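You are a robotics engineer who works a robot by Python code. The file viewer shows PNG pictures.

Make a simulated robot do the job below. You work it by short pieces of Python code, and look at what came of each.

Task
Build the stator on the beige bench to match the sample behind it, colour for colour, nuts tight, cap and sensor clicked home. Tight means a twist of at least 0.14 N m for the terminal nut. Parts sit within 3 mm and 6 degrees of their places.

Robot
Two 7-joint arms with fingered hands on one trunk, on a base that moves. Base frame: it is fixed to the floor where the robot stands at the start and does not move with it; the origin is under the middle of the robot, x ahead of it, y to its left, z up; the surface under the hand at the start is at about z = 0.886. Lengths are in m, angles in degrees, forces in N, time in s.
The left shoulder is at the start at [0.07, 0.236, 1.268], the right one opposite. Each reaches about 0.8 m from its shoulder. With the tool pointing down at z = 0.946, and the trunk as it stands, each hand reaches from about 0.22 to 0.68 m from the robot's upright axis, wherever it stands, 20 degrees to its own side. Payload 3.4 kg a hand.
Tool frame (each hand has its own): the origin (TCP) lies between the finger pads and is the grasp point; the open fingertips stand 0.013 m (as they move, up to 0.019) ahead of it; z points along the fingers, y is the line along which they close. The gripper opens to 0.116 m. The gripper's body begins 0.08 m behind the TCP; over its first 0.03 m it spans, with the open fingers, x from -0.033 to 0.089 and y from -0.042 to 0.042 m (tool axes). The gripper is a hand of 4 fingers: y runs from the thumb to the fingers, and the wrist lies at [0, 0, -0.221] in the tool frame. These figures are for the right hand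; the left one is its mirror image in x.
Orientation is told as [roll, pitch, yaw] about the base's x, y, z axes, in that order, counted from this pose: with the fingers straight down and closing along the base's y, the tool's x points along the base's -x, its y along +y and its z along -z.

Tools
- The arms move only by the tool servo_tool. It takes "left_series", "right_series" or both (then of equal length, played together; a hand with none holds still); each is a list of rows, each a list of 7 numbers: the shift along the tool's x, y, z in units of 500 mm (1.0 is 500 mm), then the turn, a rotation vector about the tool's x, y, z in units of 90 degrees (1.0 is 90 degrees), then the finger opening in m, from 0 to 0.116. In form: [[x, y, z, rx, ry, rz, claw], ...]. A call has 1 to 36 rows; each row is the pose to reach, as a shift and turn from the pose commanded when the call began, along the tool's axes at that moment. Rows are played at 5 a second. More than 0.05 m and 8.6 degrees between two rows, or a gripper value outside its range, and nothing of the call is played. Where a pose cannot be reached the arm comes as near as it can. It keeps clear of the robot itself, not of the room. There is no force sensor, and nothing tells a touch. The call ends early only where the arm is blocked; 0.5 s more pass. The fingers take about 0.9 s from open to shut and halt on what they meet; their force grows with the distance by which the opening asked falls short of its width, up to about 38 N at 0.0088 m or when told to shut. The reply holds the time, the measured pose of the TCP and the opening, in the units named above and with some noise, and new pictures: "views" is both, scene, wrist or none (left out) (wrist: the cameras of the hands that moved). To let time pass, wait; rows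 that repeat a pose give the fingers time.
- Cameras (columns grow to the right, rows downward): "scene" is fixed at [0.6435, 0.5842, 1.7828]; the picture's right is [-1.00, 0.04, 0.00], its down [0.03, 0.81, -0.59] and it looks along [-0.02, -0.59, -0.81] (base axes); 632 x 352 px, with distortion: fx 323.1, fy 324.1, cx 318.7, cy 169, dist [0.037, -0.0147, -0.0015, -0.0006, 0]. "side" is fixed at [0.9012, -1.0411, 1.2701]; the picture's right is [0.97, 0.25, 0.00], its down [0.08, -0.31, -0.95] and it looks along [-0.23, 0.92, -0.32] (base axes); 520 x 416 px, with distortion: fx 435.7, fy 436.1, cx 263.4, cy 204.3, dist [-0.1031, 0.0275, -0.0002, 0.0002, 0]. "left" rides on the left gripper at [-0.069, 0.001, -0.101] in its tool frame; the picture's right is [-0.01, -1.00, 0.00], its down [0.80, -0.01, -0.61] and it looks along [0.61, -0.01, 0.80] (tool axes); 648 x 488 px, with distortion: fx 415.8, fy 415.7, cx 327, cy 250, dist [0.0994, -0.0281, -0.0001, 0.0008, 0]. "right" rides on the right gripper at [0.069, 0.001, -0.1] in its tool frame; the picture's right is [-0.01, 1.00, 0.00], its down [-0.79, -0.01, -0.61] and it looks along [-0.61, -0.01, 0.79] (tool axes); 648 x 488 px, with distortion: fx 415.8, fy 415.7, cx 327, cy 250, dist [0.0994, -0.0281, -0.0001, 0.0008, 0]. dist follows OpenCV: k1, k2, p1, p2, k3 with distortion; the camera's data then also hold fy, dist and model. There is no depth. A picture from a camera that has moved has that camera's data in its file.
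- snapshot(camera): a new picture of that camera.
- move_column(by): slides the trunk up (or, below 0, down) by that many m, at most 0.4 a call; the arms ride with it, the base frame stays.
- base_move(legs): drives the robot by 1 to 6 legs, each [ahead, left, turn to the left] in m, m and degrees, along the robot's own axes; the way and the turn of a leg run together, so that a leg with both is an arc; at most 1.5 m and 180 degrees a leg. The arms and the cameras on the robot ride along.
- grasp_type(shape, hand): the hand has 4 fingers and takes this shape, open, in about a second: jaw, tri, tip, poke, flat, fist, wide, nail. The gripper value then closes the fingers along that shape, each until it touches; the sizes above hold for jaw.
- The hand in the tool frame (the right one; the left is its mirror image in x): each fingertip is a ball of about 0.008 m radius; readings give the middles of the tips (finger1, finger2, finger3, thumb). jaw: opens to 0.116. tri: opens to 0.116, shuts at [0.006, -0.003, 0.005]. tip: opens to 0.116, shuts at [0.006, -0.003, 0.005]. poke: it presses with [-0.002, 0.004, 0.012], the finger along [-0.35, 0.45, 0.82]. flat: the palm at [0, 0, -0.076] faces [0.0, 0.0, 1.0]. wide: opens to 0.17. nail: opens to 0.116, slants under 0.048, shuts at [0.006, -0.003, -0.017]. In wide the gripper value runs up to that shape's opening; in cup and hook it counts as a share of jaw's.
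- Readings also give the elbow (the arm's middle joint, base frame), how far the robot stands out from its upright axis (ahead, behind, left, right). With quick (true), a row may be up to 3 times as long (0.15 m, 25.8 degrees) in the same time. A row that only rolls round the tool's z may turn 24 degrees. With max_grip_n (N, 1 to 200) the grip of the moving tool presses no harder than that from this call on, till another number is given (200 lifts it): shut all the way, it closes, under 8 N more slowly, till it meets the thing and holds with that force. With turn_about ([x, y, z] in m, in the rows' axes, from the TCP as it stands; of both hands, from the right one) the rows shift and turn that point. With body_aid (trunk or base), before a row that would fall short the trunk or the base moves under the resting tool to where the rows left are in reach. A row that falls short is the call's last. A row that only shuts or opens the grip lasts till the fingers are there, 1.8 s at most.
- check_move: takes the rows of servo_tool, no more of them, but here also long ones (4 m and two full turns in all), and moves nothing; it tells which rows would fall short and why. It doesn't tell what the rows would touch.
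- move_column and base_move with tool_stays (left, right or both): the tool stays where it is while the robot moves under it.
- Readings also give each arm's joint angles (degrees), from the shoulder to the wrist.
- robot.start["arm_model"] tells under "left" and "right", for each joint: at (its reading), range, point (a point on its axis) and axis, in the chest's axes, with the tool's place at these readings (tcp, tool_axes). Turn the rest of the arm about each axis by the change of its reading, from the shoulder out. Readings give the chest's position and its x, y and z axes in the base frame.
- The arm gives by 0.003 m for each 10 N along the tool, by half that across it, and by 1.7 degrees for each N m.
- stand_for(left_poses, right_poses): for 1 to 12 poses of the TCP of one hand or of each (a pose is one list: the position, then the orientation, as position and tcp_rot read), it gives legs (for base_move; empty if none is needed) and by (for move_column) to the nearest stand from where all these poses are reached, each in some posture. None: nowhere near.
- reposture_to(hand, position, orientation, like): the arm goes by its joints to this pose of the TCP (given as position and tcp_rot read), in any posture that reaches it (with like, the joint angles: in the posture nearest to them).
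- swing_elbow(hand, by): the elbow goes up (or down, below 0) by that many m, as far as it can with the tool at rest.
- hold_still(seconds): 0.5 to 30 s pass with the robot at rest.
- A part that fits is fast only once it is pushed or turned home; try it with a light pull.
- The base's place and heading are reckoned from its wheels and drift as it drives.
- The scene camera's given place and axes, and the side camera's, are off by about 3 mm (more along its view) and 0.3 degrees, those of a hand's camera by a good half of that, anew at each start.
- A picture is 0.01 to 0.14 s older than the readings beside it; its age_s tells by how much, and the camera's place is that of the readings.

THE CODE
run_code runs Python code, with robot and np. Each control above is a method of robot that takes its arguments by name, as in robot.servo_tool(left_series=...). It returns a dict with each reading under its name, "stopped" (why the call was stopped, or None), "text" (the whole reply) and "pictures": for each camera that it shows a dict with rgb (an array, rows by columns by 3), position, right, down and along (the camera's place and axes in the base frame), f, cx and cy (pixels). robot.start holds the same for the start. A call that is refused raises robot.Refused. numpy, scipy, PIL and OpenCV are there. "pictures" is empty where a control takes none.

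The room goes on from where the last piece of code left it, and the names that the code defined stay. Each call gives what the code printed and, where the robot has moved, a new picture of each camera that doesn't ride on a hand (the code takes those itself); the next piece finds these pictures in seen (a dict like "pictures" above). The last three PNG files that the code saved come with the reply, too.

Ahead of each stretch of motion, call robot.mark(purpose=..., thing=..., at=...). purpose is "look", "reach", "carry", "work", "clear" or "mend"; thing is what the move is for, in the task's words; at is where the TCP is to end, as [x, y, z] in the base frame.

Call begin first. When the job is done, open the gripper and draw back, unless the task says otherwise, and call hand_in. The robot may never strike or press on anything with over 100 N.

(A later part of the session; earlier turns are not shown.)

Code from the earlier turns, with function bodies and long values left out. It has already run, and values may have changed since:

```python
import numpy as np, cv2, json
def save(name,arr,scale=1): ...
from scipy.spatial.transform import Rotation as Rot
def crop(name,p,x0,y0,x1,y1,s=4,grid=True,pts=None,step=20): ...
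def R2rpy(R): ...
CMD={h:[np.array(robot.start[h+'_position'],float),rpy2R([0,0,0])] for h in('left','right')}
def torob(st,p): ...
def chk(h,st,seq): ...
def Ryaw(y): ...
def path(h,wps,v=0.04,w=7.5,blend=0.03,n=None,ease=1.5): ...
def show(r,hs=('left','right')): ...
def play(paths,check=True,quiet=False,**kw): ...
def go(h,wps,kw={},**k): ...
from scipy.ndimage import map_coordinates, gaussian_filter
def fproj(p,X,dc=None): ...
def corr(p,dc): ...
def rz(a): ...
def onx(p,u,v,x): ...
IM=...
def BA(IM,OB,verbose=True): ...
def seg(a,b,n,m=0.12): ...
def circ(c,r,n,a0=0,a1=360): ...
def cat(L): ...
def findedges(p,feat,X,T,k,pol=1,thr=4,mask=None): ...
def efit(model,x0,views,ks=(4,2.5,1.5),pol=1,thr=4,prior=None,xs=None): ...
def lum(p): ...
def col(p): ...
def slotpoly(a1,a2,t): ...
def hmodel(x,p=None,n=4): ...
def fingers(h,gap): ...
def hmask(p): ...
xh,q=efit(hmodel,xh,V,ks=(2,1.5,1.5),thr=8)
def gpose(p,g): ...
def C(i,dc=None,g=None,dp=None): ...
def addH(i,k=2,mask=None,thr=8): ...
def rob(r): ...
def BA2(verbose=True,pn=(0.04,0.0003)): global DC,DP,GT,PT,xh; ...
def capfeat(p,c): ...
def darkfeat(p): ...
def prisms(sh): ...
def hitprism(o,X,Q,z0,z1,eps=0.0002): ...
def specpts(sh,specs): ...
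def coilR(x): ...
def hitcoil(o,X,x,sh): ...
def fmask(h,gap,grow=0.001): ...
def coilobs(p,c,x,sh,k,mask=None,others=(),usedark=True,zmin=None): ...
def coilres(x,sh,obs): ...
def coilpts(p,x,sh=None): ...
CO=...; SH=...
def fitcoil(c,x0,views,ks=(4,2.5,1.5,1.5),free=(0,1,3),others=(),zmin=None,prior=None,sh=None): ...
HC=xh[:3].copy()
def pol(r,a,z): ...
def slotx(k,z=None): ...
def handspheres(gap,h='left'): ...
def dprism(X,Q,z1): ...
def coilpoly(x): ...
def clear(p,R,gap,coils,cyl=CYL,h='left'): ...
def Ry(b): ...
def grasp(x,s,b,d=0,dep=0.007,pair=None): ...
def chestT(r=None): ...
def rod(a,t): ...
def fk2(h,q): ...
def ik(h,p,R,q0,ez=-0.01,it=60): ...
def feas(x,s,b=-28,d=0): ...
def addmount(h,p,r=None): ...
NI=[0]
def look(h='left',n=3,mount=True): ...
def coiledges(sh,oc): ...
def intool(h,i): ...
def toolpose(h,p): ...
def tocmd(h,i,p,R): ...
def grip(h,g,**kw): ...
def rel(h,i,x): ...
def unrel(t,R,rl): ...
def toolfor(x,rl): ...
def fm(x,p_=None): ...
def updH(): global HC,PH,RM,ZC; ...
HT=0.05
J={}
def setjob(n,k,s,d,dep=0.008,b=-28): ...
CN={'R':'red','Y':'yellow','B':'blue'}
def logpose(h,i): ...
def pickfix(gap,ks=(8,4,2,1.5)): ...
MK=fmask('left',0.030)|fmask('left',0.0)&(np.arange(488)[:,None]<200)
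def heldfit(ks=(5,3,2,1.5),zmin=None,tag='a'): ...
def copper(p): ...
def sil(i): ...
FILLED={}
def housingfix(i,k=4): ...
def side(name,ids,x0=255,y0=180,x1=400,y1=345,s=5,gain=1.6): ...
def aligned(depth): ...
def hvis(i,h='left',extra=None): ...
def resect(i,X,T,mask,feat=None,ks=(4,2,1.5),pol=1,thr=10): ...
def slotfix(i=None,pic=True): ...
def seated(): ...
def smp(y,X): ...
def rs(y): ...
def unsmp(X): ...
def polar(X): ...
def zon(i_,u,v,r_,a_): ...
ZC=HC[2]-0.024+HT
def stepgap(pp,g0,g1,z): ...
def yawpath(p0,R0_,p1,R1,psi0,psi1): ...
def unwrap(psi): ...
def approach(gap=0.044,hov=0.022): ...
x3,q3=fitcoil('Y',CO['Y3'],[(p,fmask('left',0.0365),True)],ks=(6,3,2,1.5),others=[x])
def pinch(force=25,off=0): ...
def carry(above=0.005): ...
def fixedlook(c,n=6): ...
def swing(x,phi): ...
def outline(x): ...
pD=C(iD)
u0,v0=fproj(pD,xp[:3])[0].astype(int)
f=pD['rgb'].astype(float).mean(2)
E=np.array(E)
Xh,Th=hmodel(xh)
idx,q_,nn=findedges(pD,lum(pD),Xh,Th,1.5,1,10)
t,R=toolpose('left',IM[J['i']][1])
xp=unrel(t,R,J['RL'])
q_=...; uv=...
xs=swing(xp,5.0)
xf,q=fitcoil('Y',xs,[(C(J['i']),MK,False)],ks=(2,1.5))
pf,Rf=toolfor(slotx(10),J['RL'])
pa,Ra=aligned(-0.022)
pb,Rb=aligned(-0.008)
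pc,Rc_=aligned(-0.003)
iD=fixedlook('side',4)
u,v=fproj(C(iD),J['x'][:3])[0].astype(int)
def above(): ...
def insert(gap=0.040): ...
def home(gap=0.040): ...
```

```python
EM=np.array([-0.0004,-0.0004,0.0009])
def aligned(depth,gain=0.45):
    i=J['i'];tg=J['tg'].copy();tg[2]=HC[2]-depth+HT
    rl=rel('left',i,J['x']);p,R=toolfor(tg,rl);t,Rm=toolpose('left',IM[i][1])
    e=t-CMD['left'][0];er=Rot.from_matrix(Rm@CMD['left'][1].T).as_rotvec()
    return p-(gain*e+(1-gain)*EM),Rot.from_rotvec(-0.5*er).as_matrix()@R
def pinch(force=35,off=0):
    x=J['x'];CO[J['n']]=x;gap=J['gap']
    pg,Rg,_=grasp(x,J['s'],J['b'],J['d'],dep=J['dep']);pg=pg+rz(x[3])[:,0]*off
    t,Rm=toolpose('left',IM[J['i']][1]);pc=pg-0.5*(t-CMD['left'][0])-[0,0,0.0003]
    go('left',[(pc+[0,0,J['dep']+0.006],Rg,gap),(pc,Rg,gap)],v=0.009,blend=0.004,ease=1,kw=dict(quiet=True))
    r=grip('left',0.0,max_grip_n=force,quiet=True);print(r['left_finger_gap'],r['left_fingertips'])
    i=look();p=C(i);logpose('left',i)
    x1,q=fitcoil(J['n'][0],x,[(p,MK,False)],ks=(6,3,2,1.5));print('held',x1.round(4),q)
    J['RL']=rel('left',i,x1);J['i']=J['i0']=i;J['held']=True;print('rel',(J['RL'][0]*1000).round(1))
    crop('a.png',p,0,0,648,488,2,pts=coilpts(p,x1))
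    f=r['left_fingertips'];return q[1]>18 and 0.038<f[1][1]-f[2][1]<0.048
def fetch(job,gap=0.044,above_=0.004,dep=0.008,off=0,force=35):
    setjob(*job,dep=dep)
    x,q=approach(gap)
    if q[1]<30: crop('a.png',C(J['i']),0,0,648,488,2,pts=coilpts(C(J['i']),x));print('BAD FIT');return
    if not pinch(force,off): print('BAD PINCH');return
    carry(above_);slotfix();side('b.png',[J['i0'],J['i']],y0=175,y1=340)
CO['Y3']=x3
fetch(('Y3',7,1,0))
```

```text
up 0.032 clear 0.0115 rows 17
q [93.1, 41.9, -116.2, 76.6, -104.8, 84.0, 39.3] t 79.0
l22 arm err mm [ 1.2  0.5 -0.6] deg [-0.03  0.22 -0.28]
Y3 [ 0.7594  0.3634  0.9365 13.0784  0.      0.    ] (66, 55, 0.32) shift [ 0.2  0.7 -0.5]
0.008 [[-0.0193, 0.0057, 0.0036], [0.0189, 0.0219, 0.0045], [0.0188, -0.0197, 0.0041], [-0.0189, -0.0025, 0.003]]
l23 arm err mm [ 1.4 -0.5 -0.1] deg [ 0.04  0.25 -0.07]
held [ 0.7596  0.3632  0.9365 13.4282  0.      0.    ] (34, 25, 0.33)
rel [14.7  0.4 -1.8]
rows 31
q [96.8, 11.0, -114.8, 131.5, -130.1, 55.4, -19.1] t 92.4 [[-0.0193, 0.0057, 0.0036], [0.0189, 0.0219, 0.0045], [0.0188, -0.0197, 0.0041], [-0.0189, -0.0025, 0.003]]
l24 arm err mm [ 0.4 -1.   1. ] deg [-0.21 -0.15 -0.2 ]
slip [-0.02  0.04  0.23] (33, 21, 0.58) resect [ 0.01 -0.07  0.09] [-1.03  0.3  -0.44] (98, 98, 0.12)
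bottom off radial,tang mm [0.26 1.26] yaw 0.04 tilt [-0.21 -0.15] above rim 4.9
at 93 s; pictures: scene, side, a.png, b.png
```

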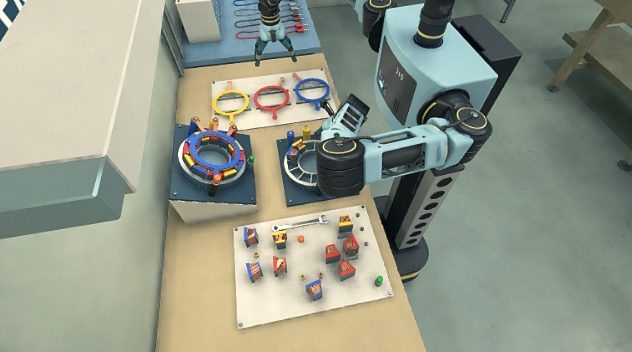

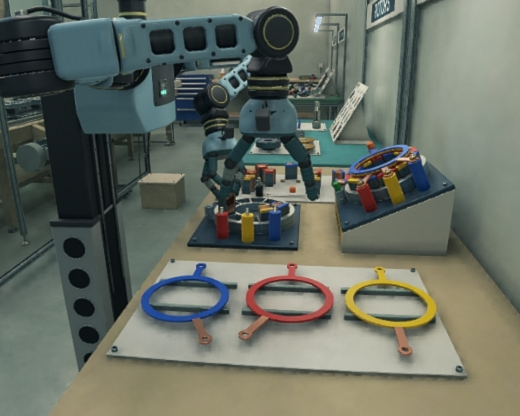

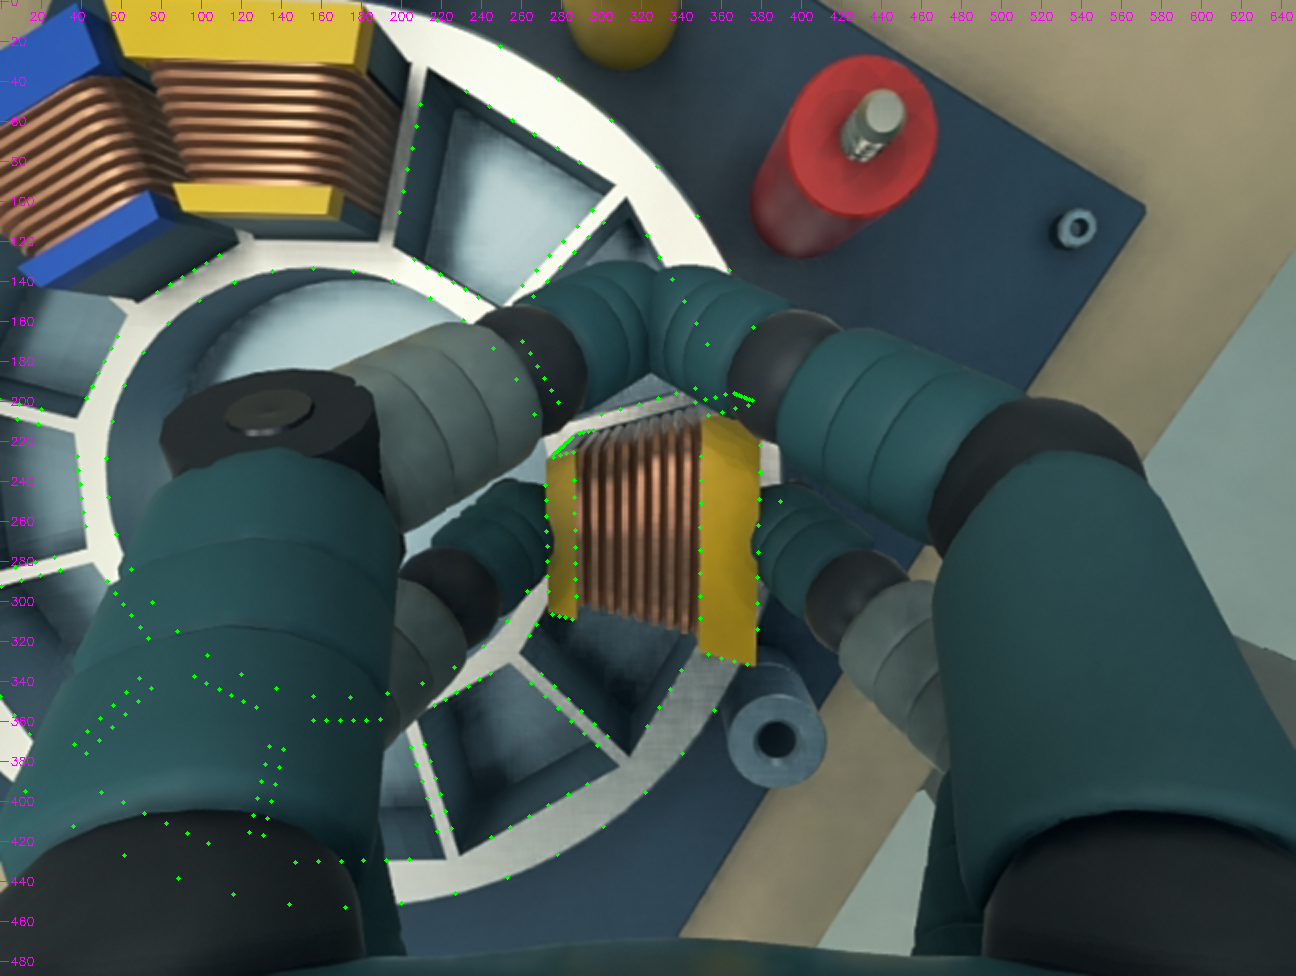

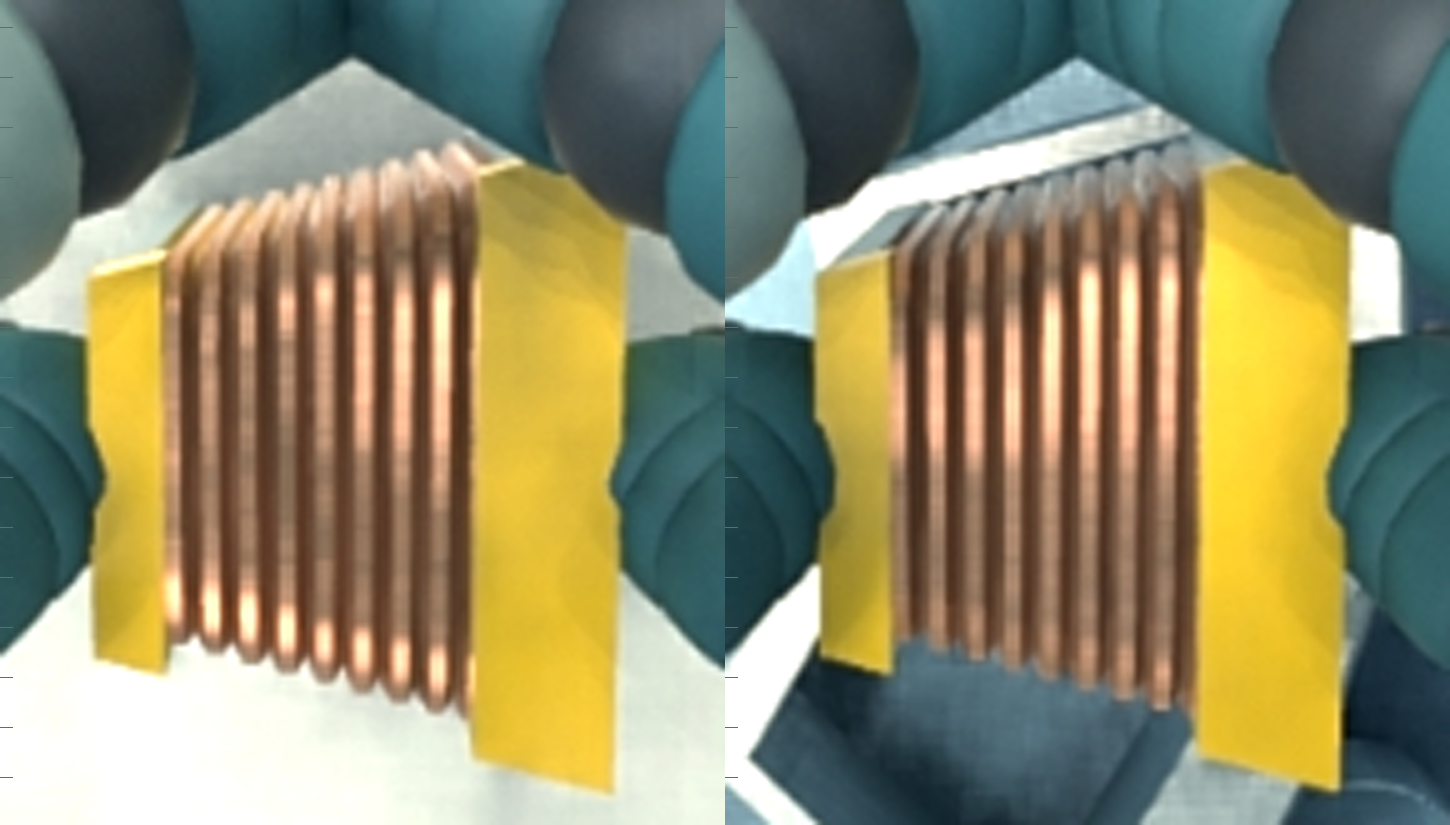

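```python
if insert(0.040):
    save('c.png',C('l%d'%NI[0])['rgb'])
    pf,Rf,_=grasp(slotx(9),1,-28,-0.003,dep=0.007);print('clear',clear(pf,Rf,0.033,list(FILLED.values())),clear(pf,Rf,0.038,list(FILLED.values())))
    fetch(('R4',9,1,-0.003),dep=0.007)
```

```text
l25 arm err mm [ 0.3 -0.4  0.9] deg [-0.44 -0.17 -0.06]
slip [ 0.08 -0.1   0.33] (32, 23, 0.3) resect [ 0.02 -0.08 -0.01] [-0.59 -0.37 -1.02] (100, 100, 0.15)
bottom off radial,tang mm [-0.31  0.5 ] yaw 0.13 tilt [-0.33 -0.09] above rim -4.6
seated off r,t,z mm [-0.3  0.3  0. ] yaw -0.2 (48, 43, 0.22) (119, 117, 0.16)
clear 0.0025370062956738895 0.0026407810379266063
up 0.055 clear 0.0107 rows 26
q [91.3, 41.3, -111.5, 94.6, -109.7, 90.1, 49.0] t 105.8
l27 arm err mm [-1.2  0.1  0.7] deg [-0.15  0.32 -0.17]
R4 [0.7375 0.2714 0.9365 4.5401 0.     0.    ] (60, 58, 0.25) shift [ 0.7  0.5 -0.3]
0.0086 [[-0.0185, 0.0054, 0.0041], [0.0193, 0.0209, 0.0045], [0.0186, -0.021, 0.0039], [-0.0192, -0.0035, 0.0021]]
l28 arm err mm [-1.9 -0.1  0.6] deg [-0.1   0.29  0.06]
held [0.7373 0.2703 0.9365 4.5261 0.     0.    ] (33, 32, 0.29)
rel [14.  -1.  -0.3]
rows 20
q [92.9, -9.2, -108.2, 108.1, -118.8, 84.0, 29.4] t 116.8 [[-0.0185, 0.0054, 0.0041], [0.0193, 0.0209, 0.0045], [0.0186, -0.021, 0.0039], [-0.0192, -0.0035, 0.0021]]
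l29 arm err mm [-1.   0.6  1.7] deg [-0.27 -0.07  0.04]
slip [ 0.03 -0.19  0.24] (33, 32, 0.21) resect [ 0.03 -0.   -0.02] [ 0.22 -0.17 -1.13] (84, 83, 0.08)
bottom off radial,tang mm [-0.32 -0.89] yaw 0.28 tilt [-0.27 -0.07] above rim 5.7
at 117 s; pictures: scene, side, c.png, a.png, b.png
```

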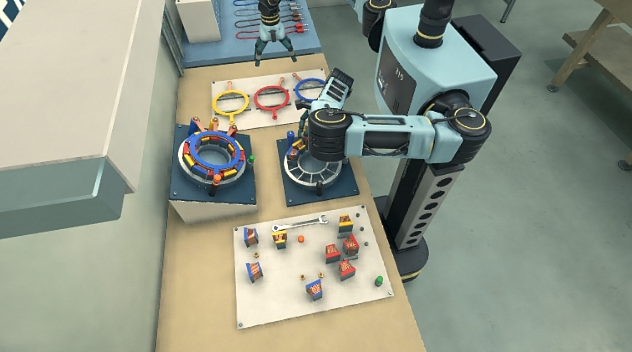

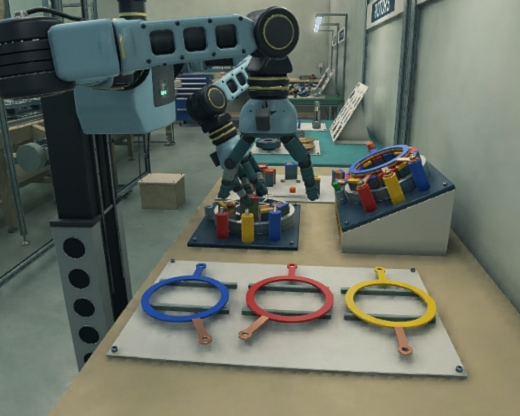

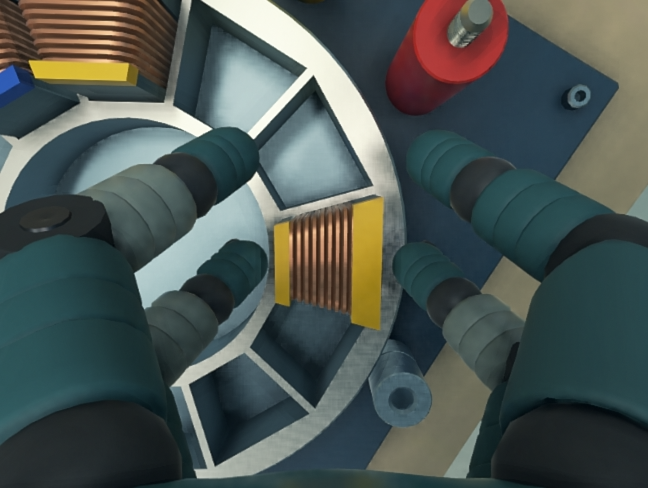

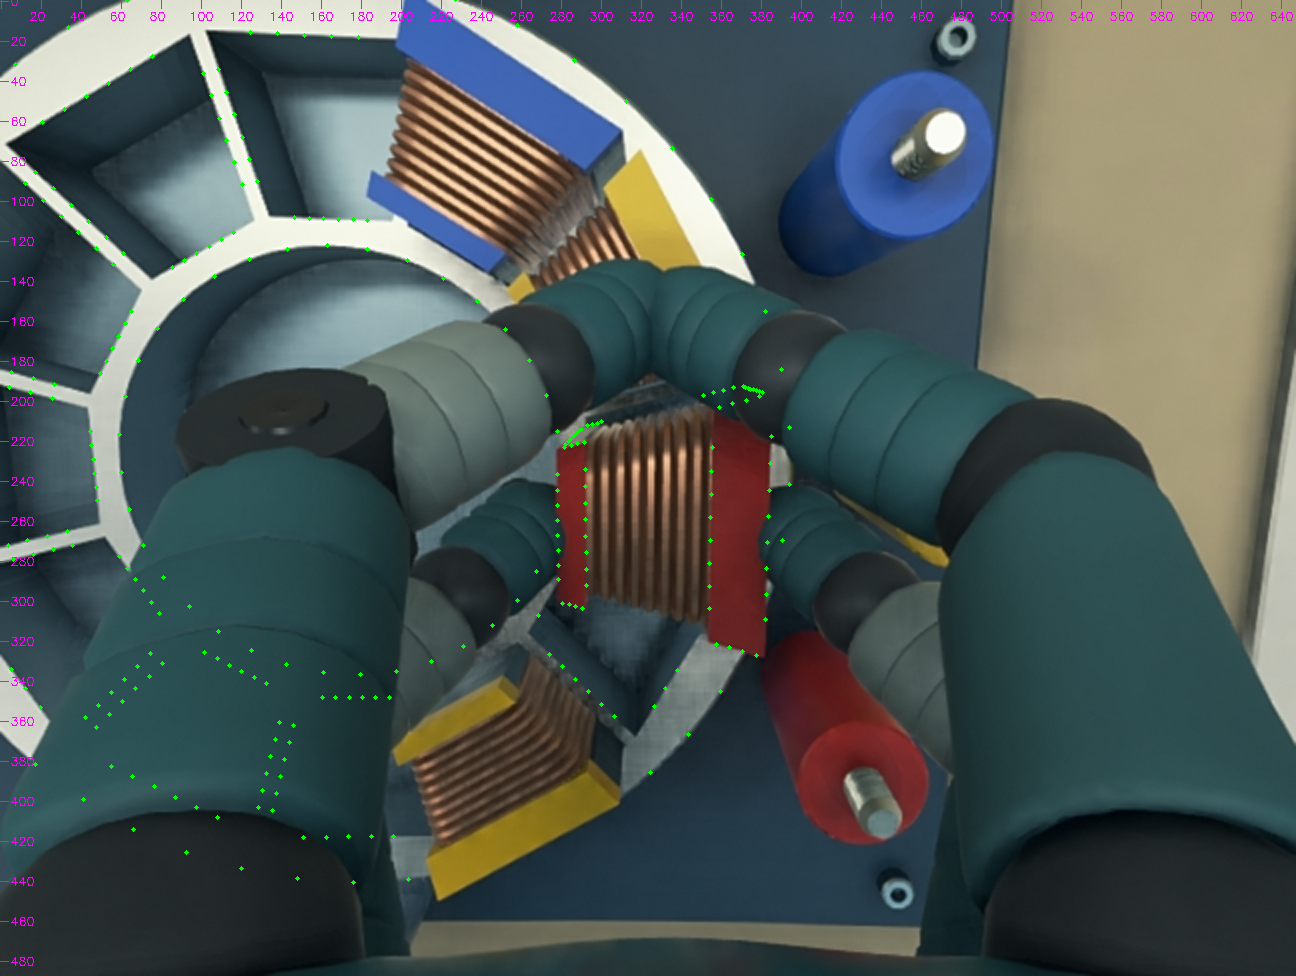

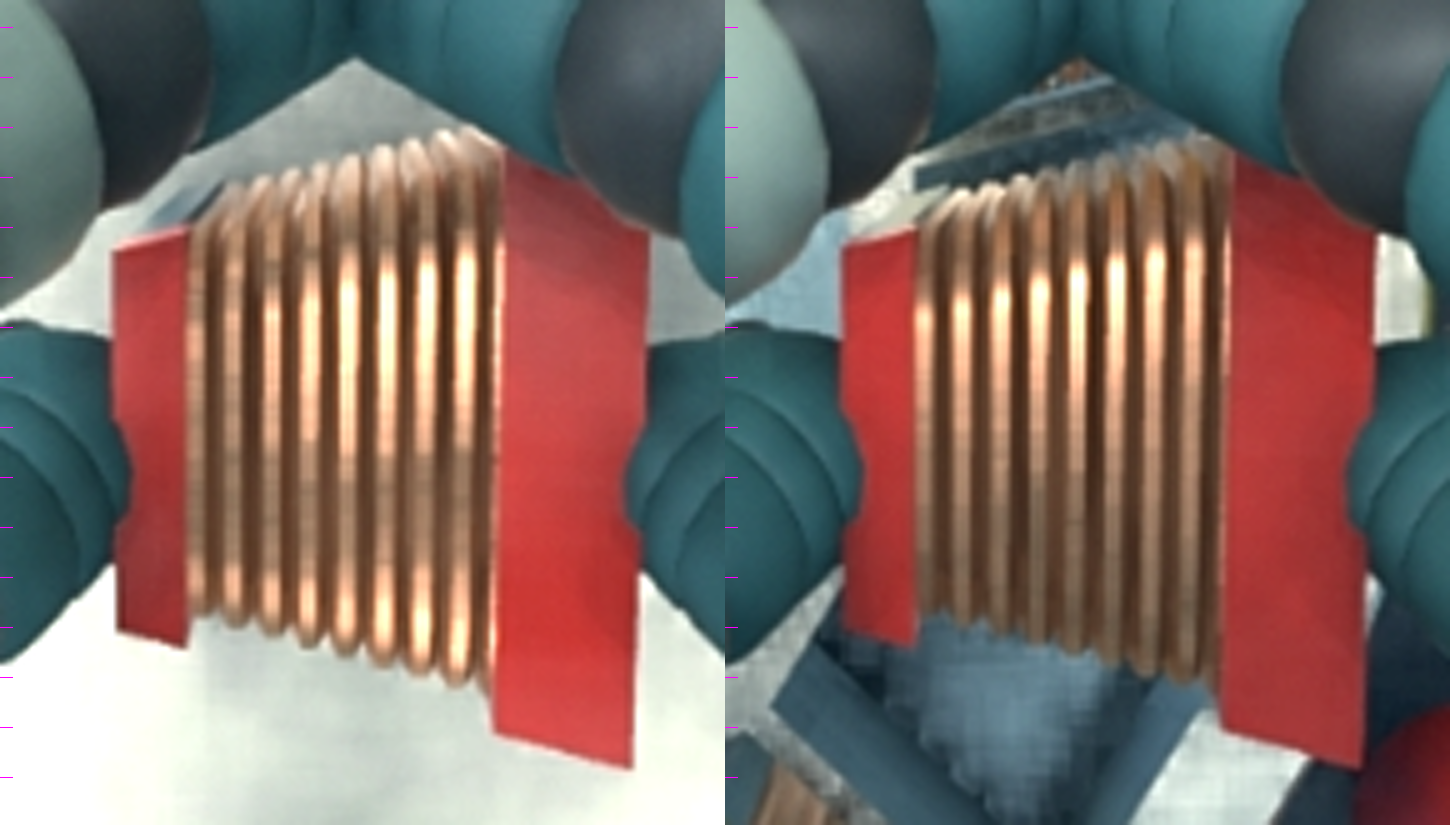

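```python
def reswing(phi):
    t,R=toolpose('left',IM[J['i']][1]);xs=swing(unrel(t,R,J['RL']),phi)
    xf,q=fitcoil(J['n'][0],xs,[(C(J['i']),MK,False)],ks=(2,1.5));J['x']=xf;J['RL']=rel('left',J['i'],xf);J['i0']=J['i']
    bot=xf[:3]-coilR(xf)[:,2]*HT;print('bottom off',(rz(J['tg'][3]).T@(bot-J['tg'][:3])*1000).round(2)[:2],q)
reswing(1.0)
if insert(0.039):
    save('c.png',C('l%d'%NI[0])['rgb'])
    fetch(('B1',8,1,0),above_=0.004)
```

```text
bottom off [-0.32 -1.69] (33, 33, 0.17)
l30 arm err mm [-0.2  0.3  2.1] deg [ 0.01 -0.2  -0.17]
slip [ 0.04 -0.01  0.13] (33, 32, 0.22) resect [ 0.05 -0.03  0.01] [-0.28 -0.47 -0.47] (76, 76, 0.1)
bottom off radial,tang mm [-0.31  0.7 ] yaw -0.07 tilt [ 0.14 -0.17] above rim -3.7
seated off r,t,z mm [-0.4 -0.2  0.8] yaw 0.3 (46, 46, 0.18) (67, 65, 0.16)
up 0.032 clear 0.0115 rows 16
q [87.2, 15.3, -107.5, 64.4, -104.6, 92.2, 45.9] t 127.3
l32 arm err mm [-1.7 -1.3  1. ] deg [ 0.24  0.11 -0.2 ]
B1 [0.823  0.1802 0.9365 6.3521 0.     0.    ] (69, 69, 0.19) shift [ 0.7 -1.1 -0.7]
0.0081 [[-0.0187, 0.0044, 0.0056], [0.0187, 0.0219, 0.0036], [0.019, -0.0201, 0.0046], [-0.0194, -0.0038, 0.0032]]
l33 arm err mm [-0.7  0.1 -0.8] deg [-0.24  0.13 -0.03]
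held [0.8229 0.1808 0.9365 6.4005 0.     0.    ] (35, 30, 0.3)
rel [14.5  0.2 -3.4]
rows 24
q [95.2, -1.2, -110.6, 121.8, -126.5, 72.0, 9.5] t 139.1 [[-0.0187, 0.0044, 0.0056], [0.0187, 0.0219, 0.0036], [0.019, -0.0201, 0.0046], [-0.0194, -0.0038, 0.0032]]
l34 arm err mm [-1.2  0.2  1.2] deg [-0.08 -0.32 -0.04]
slip [-0.14 -0.12  0.12] (34, 24, 0.52) resect [-0.01 -0.01  0.03] [-0.34 -0.02 -0.12] (68, 65, 0.13)
bottom off radial,tang mm [ 0.36 -1.  ] yaw 0.08 tilt [-0.08 -0.32] above rim 5.1
at 139 s; pictures: scene, side, c.png, a.png, b.png
```

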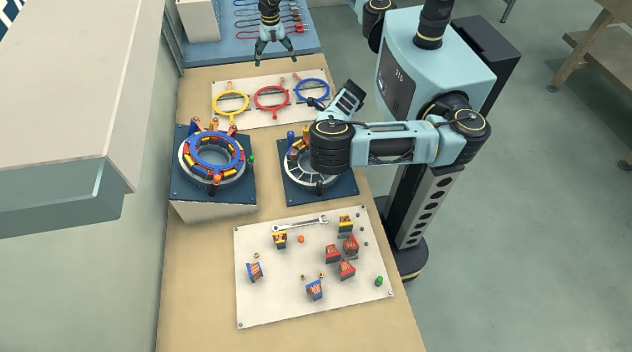

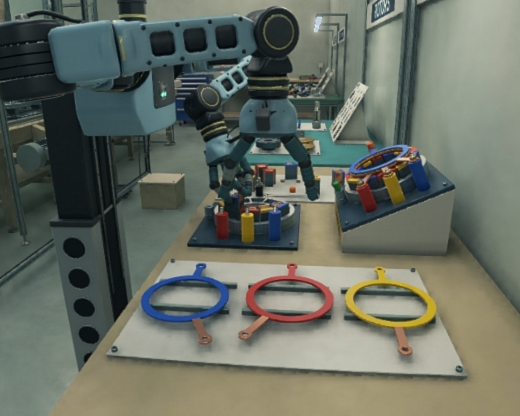

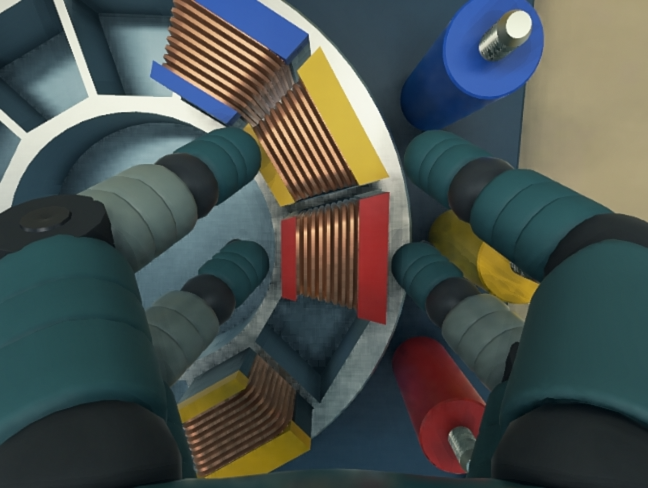

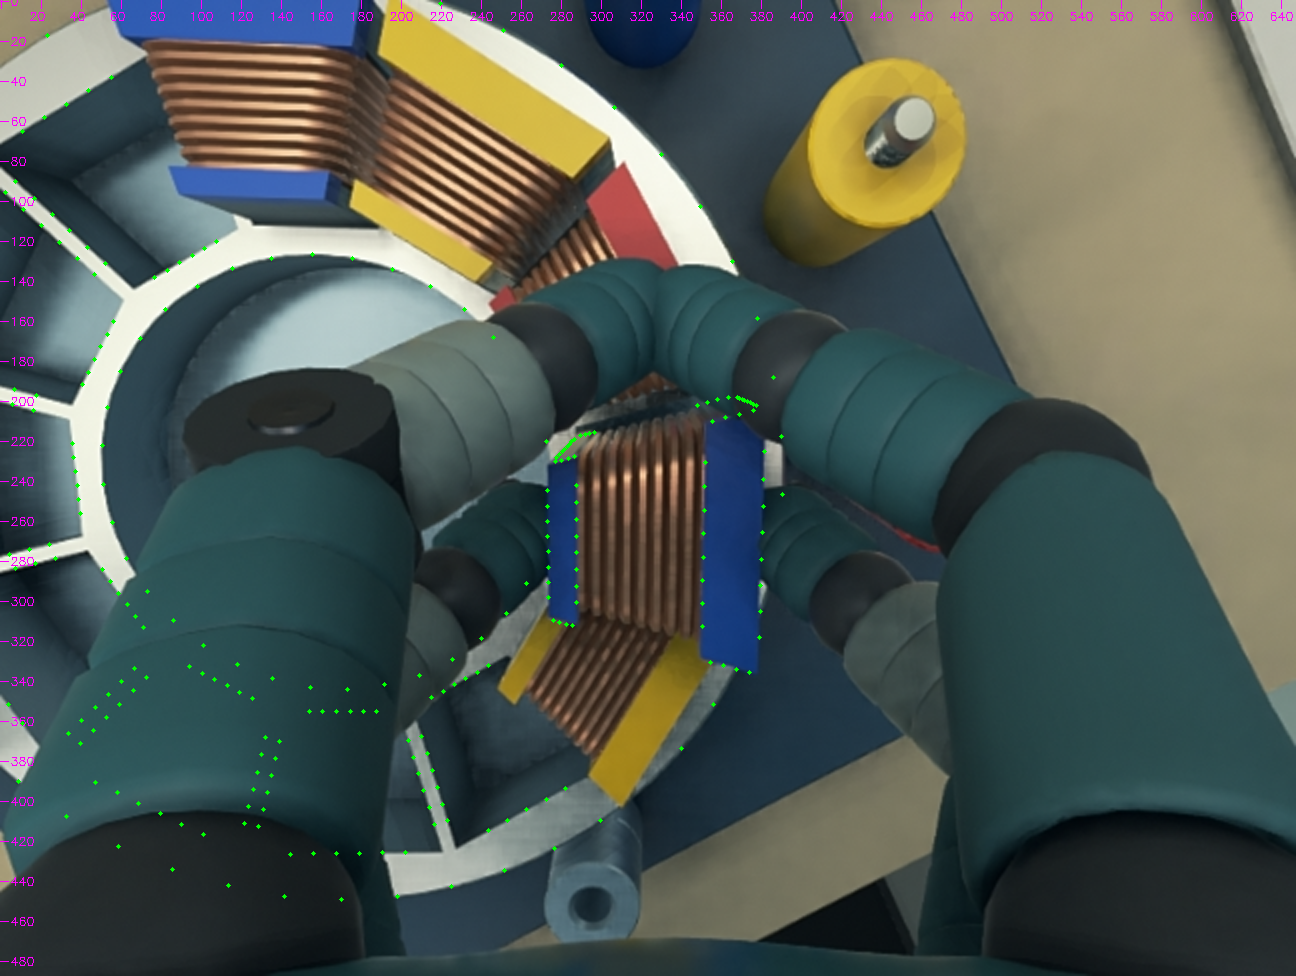

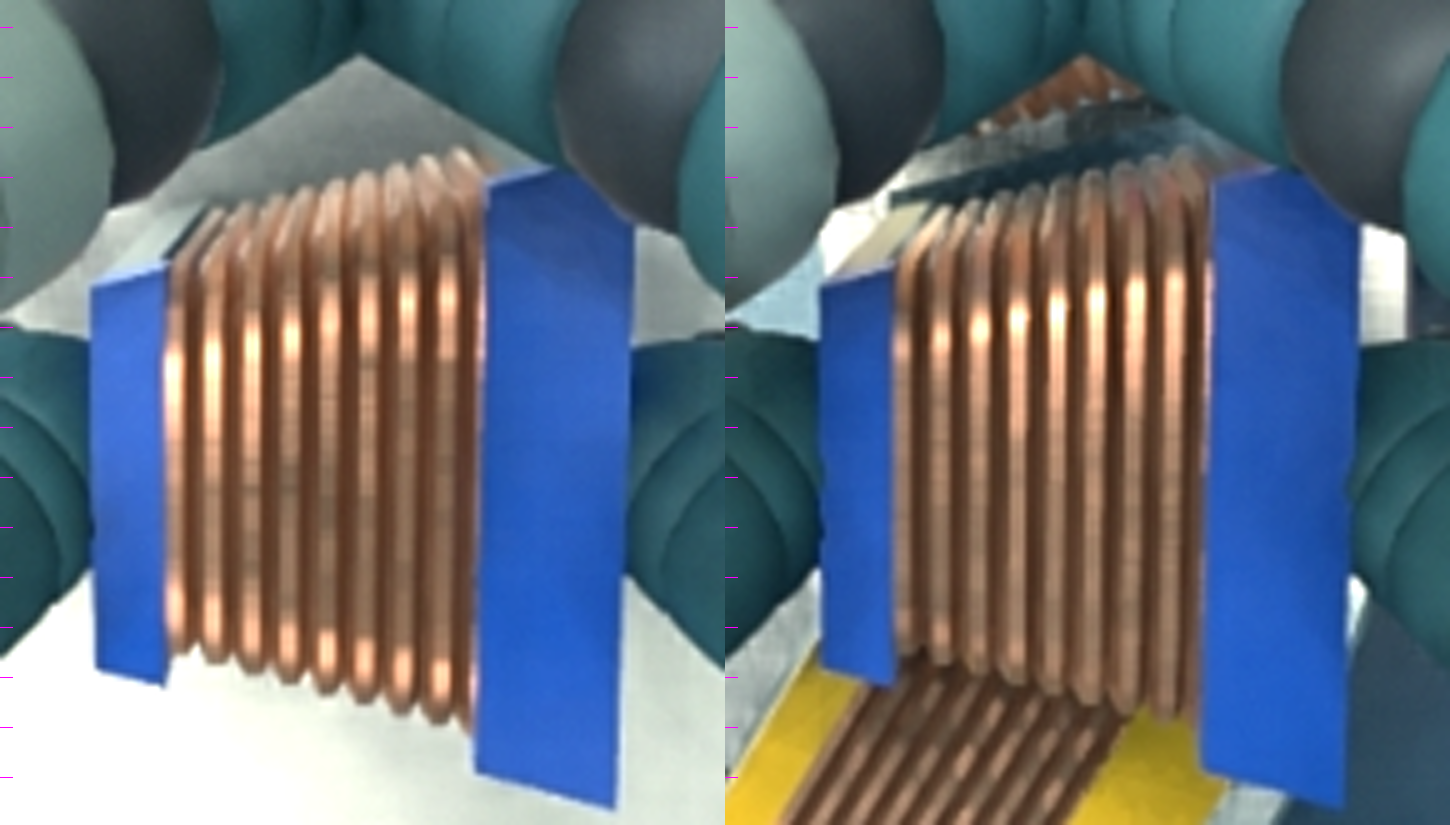

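```python
if insert(0.039):
    save('c.png',C('l%d'%NI[0])['rgb'])
    fetch(('B3',2,1,0))
```

```text
l35 arm err mm [-0.4  0.3  1.2] deg [-0.1   0.08  0.09]
slip [ 0.08 -0.19 -0.32] (34, 27, 0.36) resect [ 0.03 -0.07 -0.02] [-1.6   0.37  0.52] (65, 64, 0.16)
bottom off radial,tang mm [-0.37  0.18] yaw -0.33 tilt [-0.06  0.24] above rim -4.3
seated off r,t,z mm [-0.   0.5  2.3] yaw 0.0 (46, 41, 0.25) (43, 42, 0.15)
up 0.032 clear 0.0102 rows 22
q [87.6, 25.8, -108.6, 62.4, -102.6, 91.5, 46.0] t 151.1
l37 arm err mm [-1.1 -2.3  0.8] deg [-0.12  0.21 -0.2 ]
B3 [ 0.8037  0.281   0.9365 19.0335  0.      0.    ] (67, 66, 0.2) shift [-0.2 -1.  -0.8]
0.0112 [[-0.0193, 0.0073, 0.0021], [0.0189, 0.0212, 0.0041], [0.0187, -0.0206, 0.0035], [-0.0192, -0.0015, 0.0007]]
l38 arm err mm [-0.4 -1.5  1.2] deg [ 0.03  0.23 -0.02]
held [ 0.8048  0.2801  0.9365 18.8111  0.      0.    ] (37, 34, 0.19)
rel [16.2 -0.7 -2. ]
rows 17
q [89.2, 7.6, -106.1, 84.9, -70.1, 94.3, 131.5] t 161.5 [[-0.0193, 0.0073, 0.0021], [0.0189, 0.0212, 0.0041], [0.0187, -0.0206, 0.0035], [-0.0192, -0.0015, 0.0007]]
l39 arm err mm [-0.6 -1.2  0.2] deg [-0.21  0.11 -0.09]
slip [ 0.26 -0.13  0.56] (37, 32, 0.22) resect [-0.04  0.01 -0.05] [ 0.75  1.85 -0.7 ] (120, 119, 0.12)
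bottom off radial,tang mm [-1.64 -0.13] yaw 0.47 tilt [-0.21  0.11] above rim 4.2
at 162 s; pictures: scene, side, c.png, a.png, b.png
```

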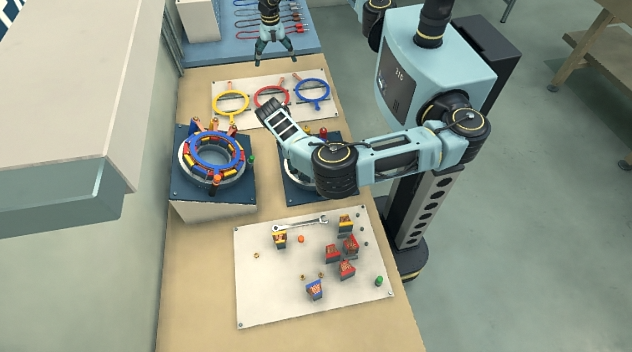

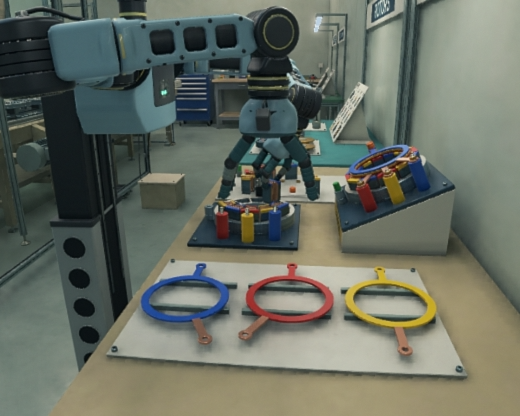

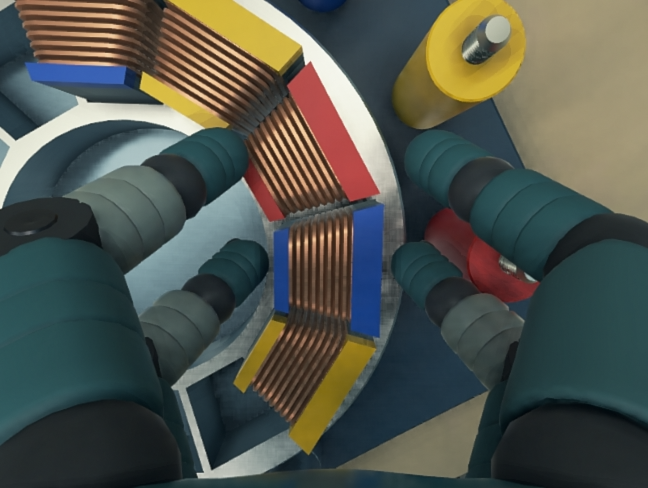

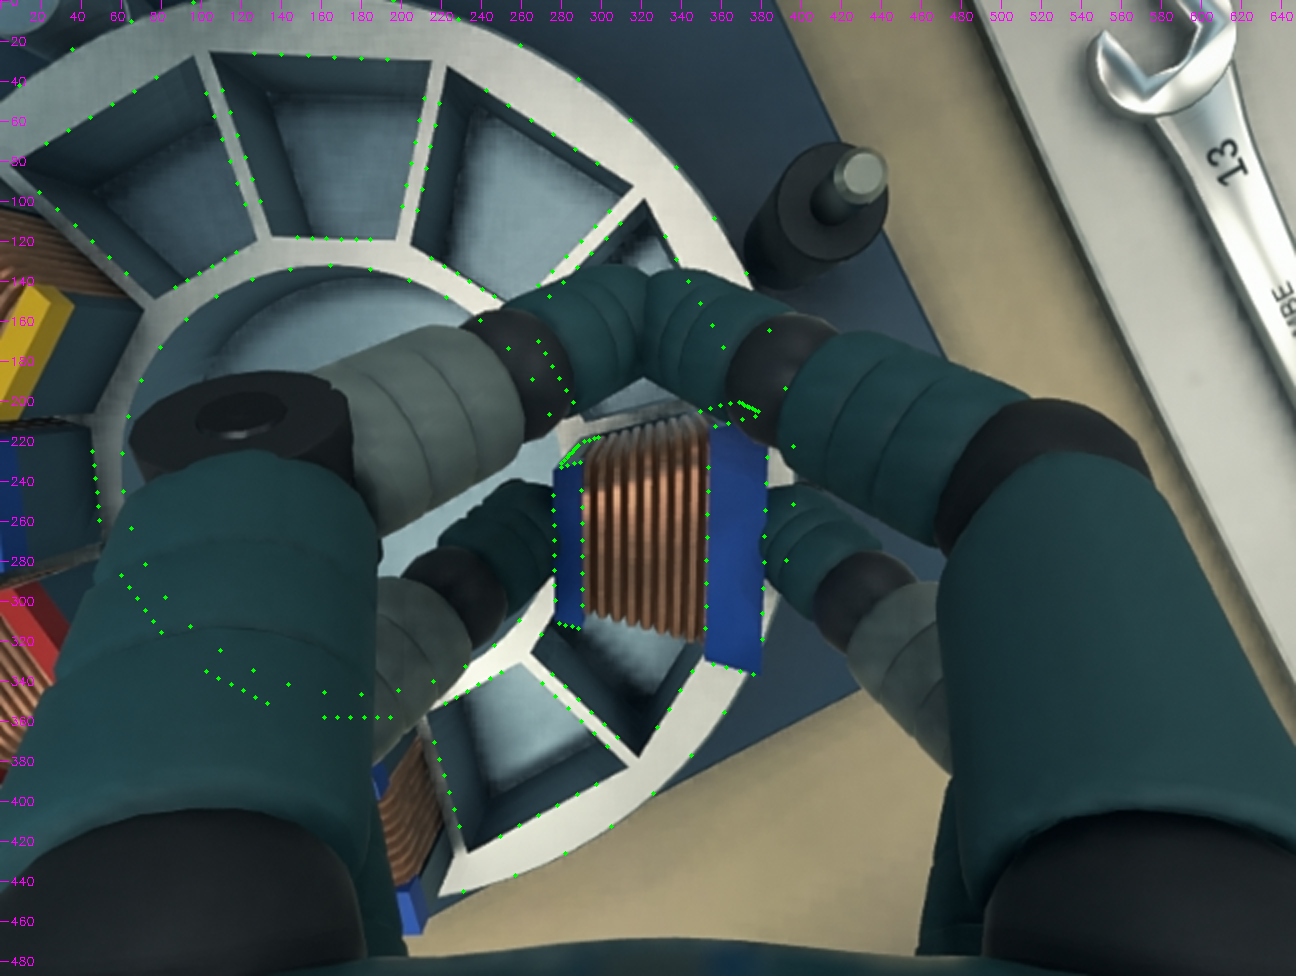

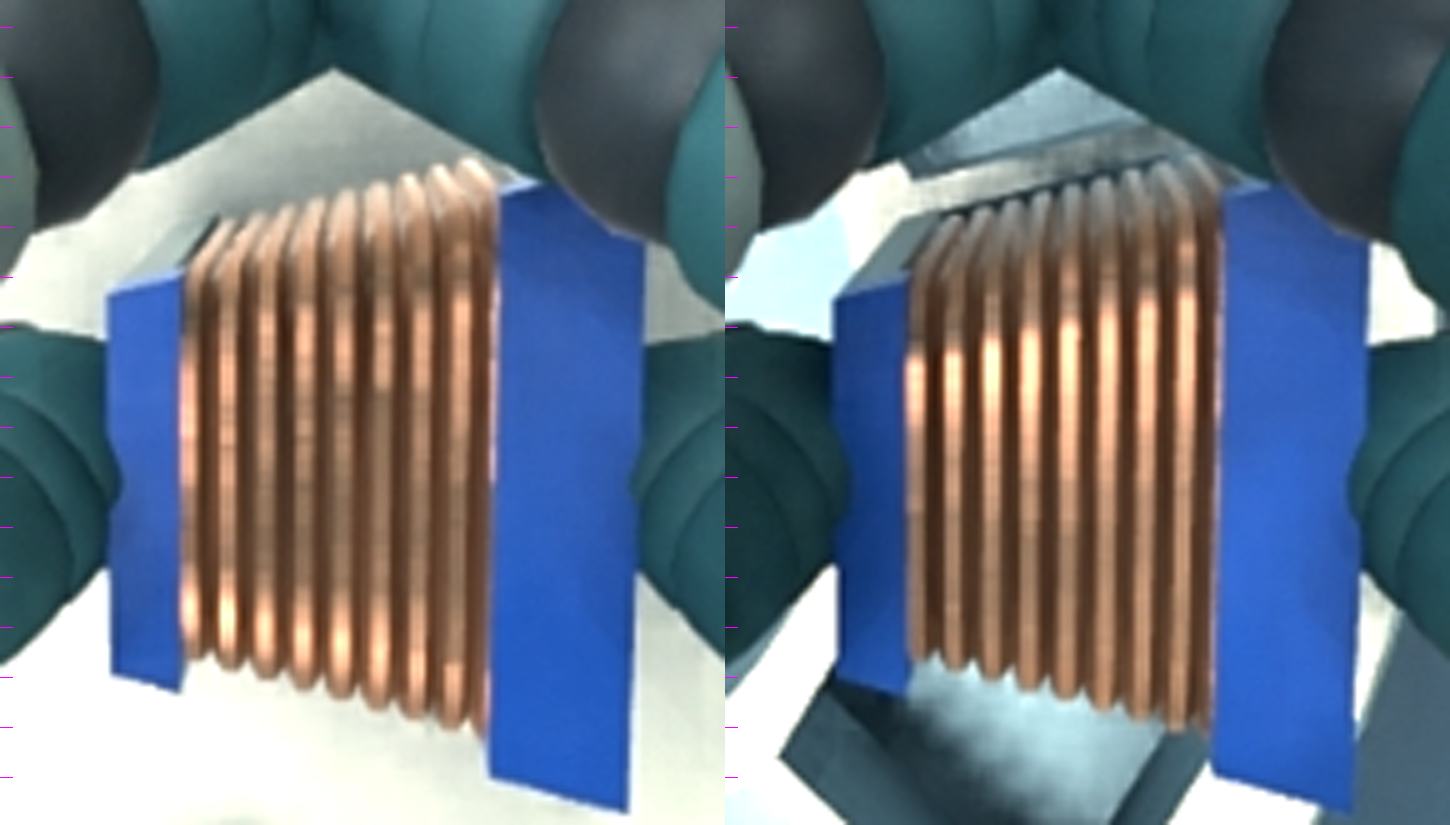

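```python
EM=np.array([-0.0004,-0.0008,0.0005])
print(insert(0.040))
for b_ in(-28,-33,-38):
    for d_ in(0,-0.002,-0.003):
        pf,Rf,_=grasp(slotx(3),1,b_,d_,dep=0.007);print(b_,d_,[round(clear(pf,Rf,g_,list(FILLED.values()))*1000,1) for g_ in(0.030,0.036)],feas(slotx(3),1,b_,d_),round(clear(*grasp(CO['R1'],1,b_,d_,dep=0.007)[:2],0.040,[CO[m] for m in CO if m!='R1'])*1000,1))
```

```text
l40 arm err mm [ 0.1 -0.5  0.9] deg [-0.24  0.1  -0.06]
slip [ 0.2  -0.09  0.62] (37, 36, 0.23) resect [-0.03  0.06 -0.03] [ 0.56  0.27 -0.85] (120, 118, 0.16)
bottom off radial,tang mm [ 0.53 -0.27] yaw 0.04 tilt [-0.14  0.05] above rim -4.0
seated off r,t,z mm [-0.4  0.1  1.6] yaw -0.2 (48, 46, 0.24) (137, 136, 0.18)
True
-28 0 [np.float64(0.8), np.float64(-1.7)] [(189, 9, 7, [0.42, 0.02])] 5.2
-28 -0.002 [np.float64(1.4), np.float64(-1.1)] [(189, 9, 7, [0.42, 0.02])] 5.2
-28 -0.003 [np.float64(1.8), np.float64(-0.7)] [(189, 10, 7, [0.42, 0.02])] 5.3
-33 0 [np.float64(0.8), np.float64(-1.6)] [(189, 13, 7, [0.44, 0.02])] 6.5
-33 -0.002 [np.float64(1.6), np.float64(-0.9)] [(189, 13, 7, [0.44, 0.02])] 7.7
-33 -0.003 [np.float64(2.0), np.float64(-0.5)] [(189, 13, 7, [0.44, 0.02])] 7.8
-38 0 [np.float64(0.9), np.float64(-1.5)] [(189, 16, 7, [0.45, 0.02])] 6.5
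-38 -0.002 [np.float64(1.7), np.float64(-0.7)] [(189, 16, 7, [0.46, 0.02])] 7.8
-38 -0.003 [np.float64(2.2), np.float64(-0.3)] [(189, 17, 7, [0.46, 0.02])] 8.5
at 168 s; pictures: scene, side, a.png
```

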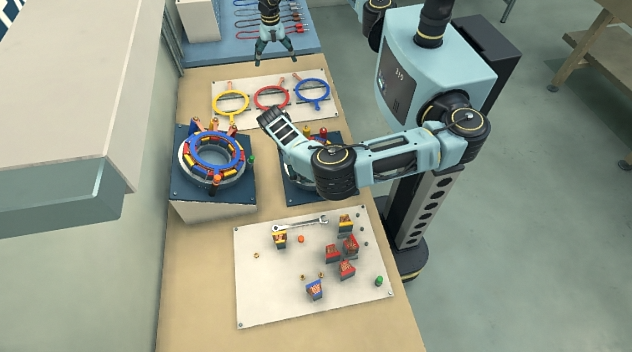

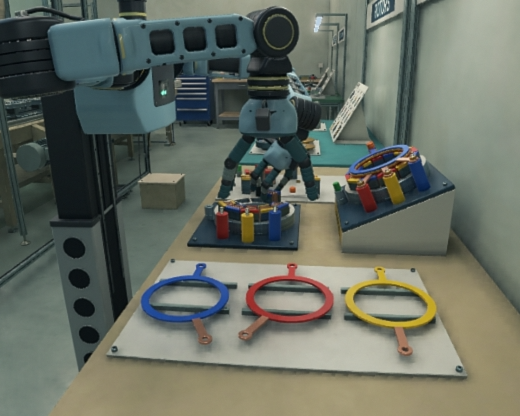

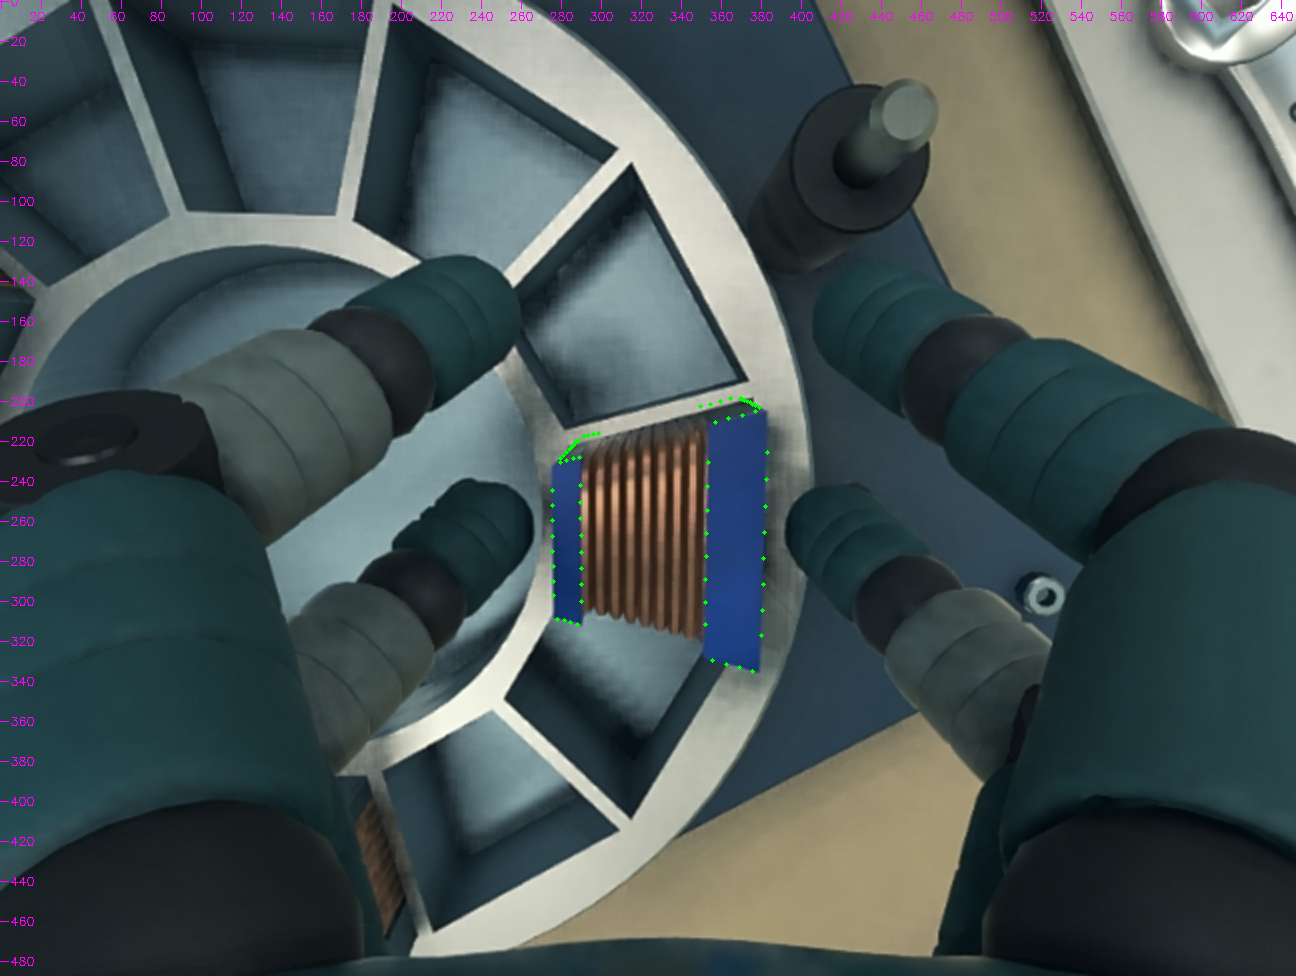

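```python
def fetch(job,gap=0.044,above_=0.004,dep=0.008,off=0,force=35,b=-28):
    setjob(*job,dep=dep,b=b)
    x,q=approach(gap)
    if q[1]<30: crop('a.png',C(J['i']),0,0,648,488,2,pts=coilpts(C(J['i']),x));print('BAD FIT');return
    if not pinch(force,off): print('BAD PINCH');return
    carry(above_);slotfix();side('b.png',[J['i0'],J['i']],y0=175,y1=340)
fetch(('R1',3,1,-0.002),gap=0.042,dep=0.007,b=-31,force=38)
```

```text
up 0.032 clear 0.0055 rows 11
q [93.6, 59.1, -114.6, 102.9, -71.8, 91.5, 130.5] t 170.8
l42 arm err mm [-0.3 -1.3  1.7] deg [-0.24  0.03  0.04]
R1 [  0.5937   0.2412   0.9365 102.9324   0.       0.    ] (48, 48, 0.16) shift [-0.4 -1.   0.1]
0.0087 [[-0.0193, 0.0063, 0.0044], [0.0189, 0.0198, 0.0046], [0.0192, -0.0212, 0.0036], [-0.0185, -0.0032, 0.0027]]
l43 arm err mm [0.3 0.1 0.5] deg [-0.31  0.05  0.03]
held [  0.5938   0.2425   0.9365 103.0558   0.       0.    ] (33, 28, 0.14)
rel [13.2 -0.6 -0.4]
rows 17
q [90.8, 18.4, -108.0, 95.3, -61.0, 82.8, 156.3] t 181.2 [[-0.0193, 0.0063, 0.0044], [0.0189, 0.0198, 0.0046], [0.0192, -0.0212, 0.0036], [-0.0185, -0.0032, 0.0027]]
l44 arm err mm [-0.1 -0.7  0.6] deg [-0.12 -0.09 -0.1 ]
slip [0.19 0.01 0.03] (32, 26, 0.19) resect [-0.1  -0.04 -0.06] [-0.59  2.25 -0.06] (92, 91, 0.13)
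bottom off radial,tang mm [-0.8  -0.02] yaw -0.07 tilt [-0.12 -0.09] above rim 4.6
at 181 s; pictures: scene, side, a.png, b.png
```

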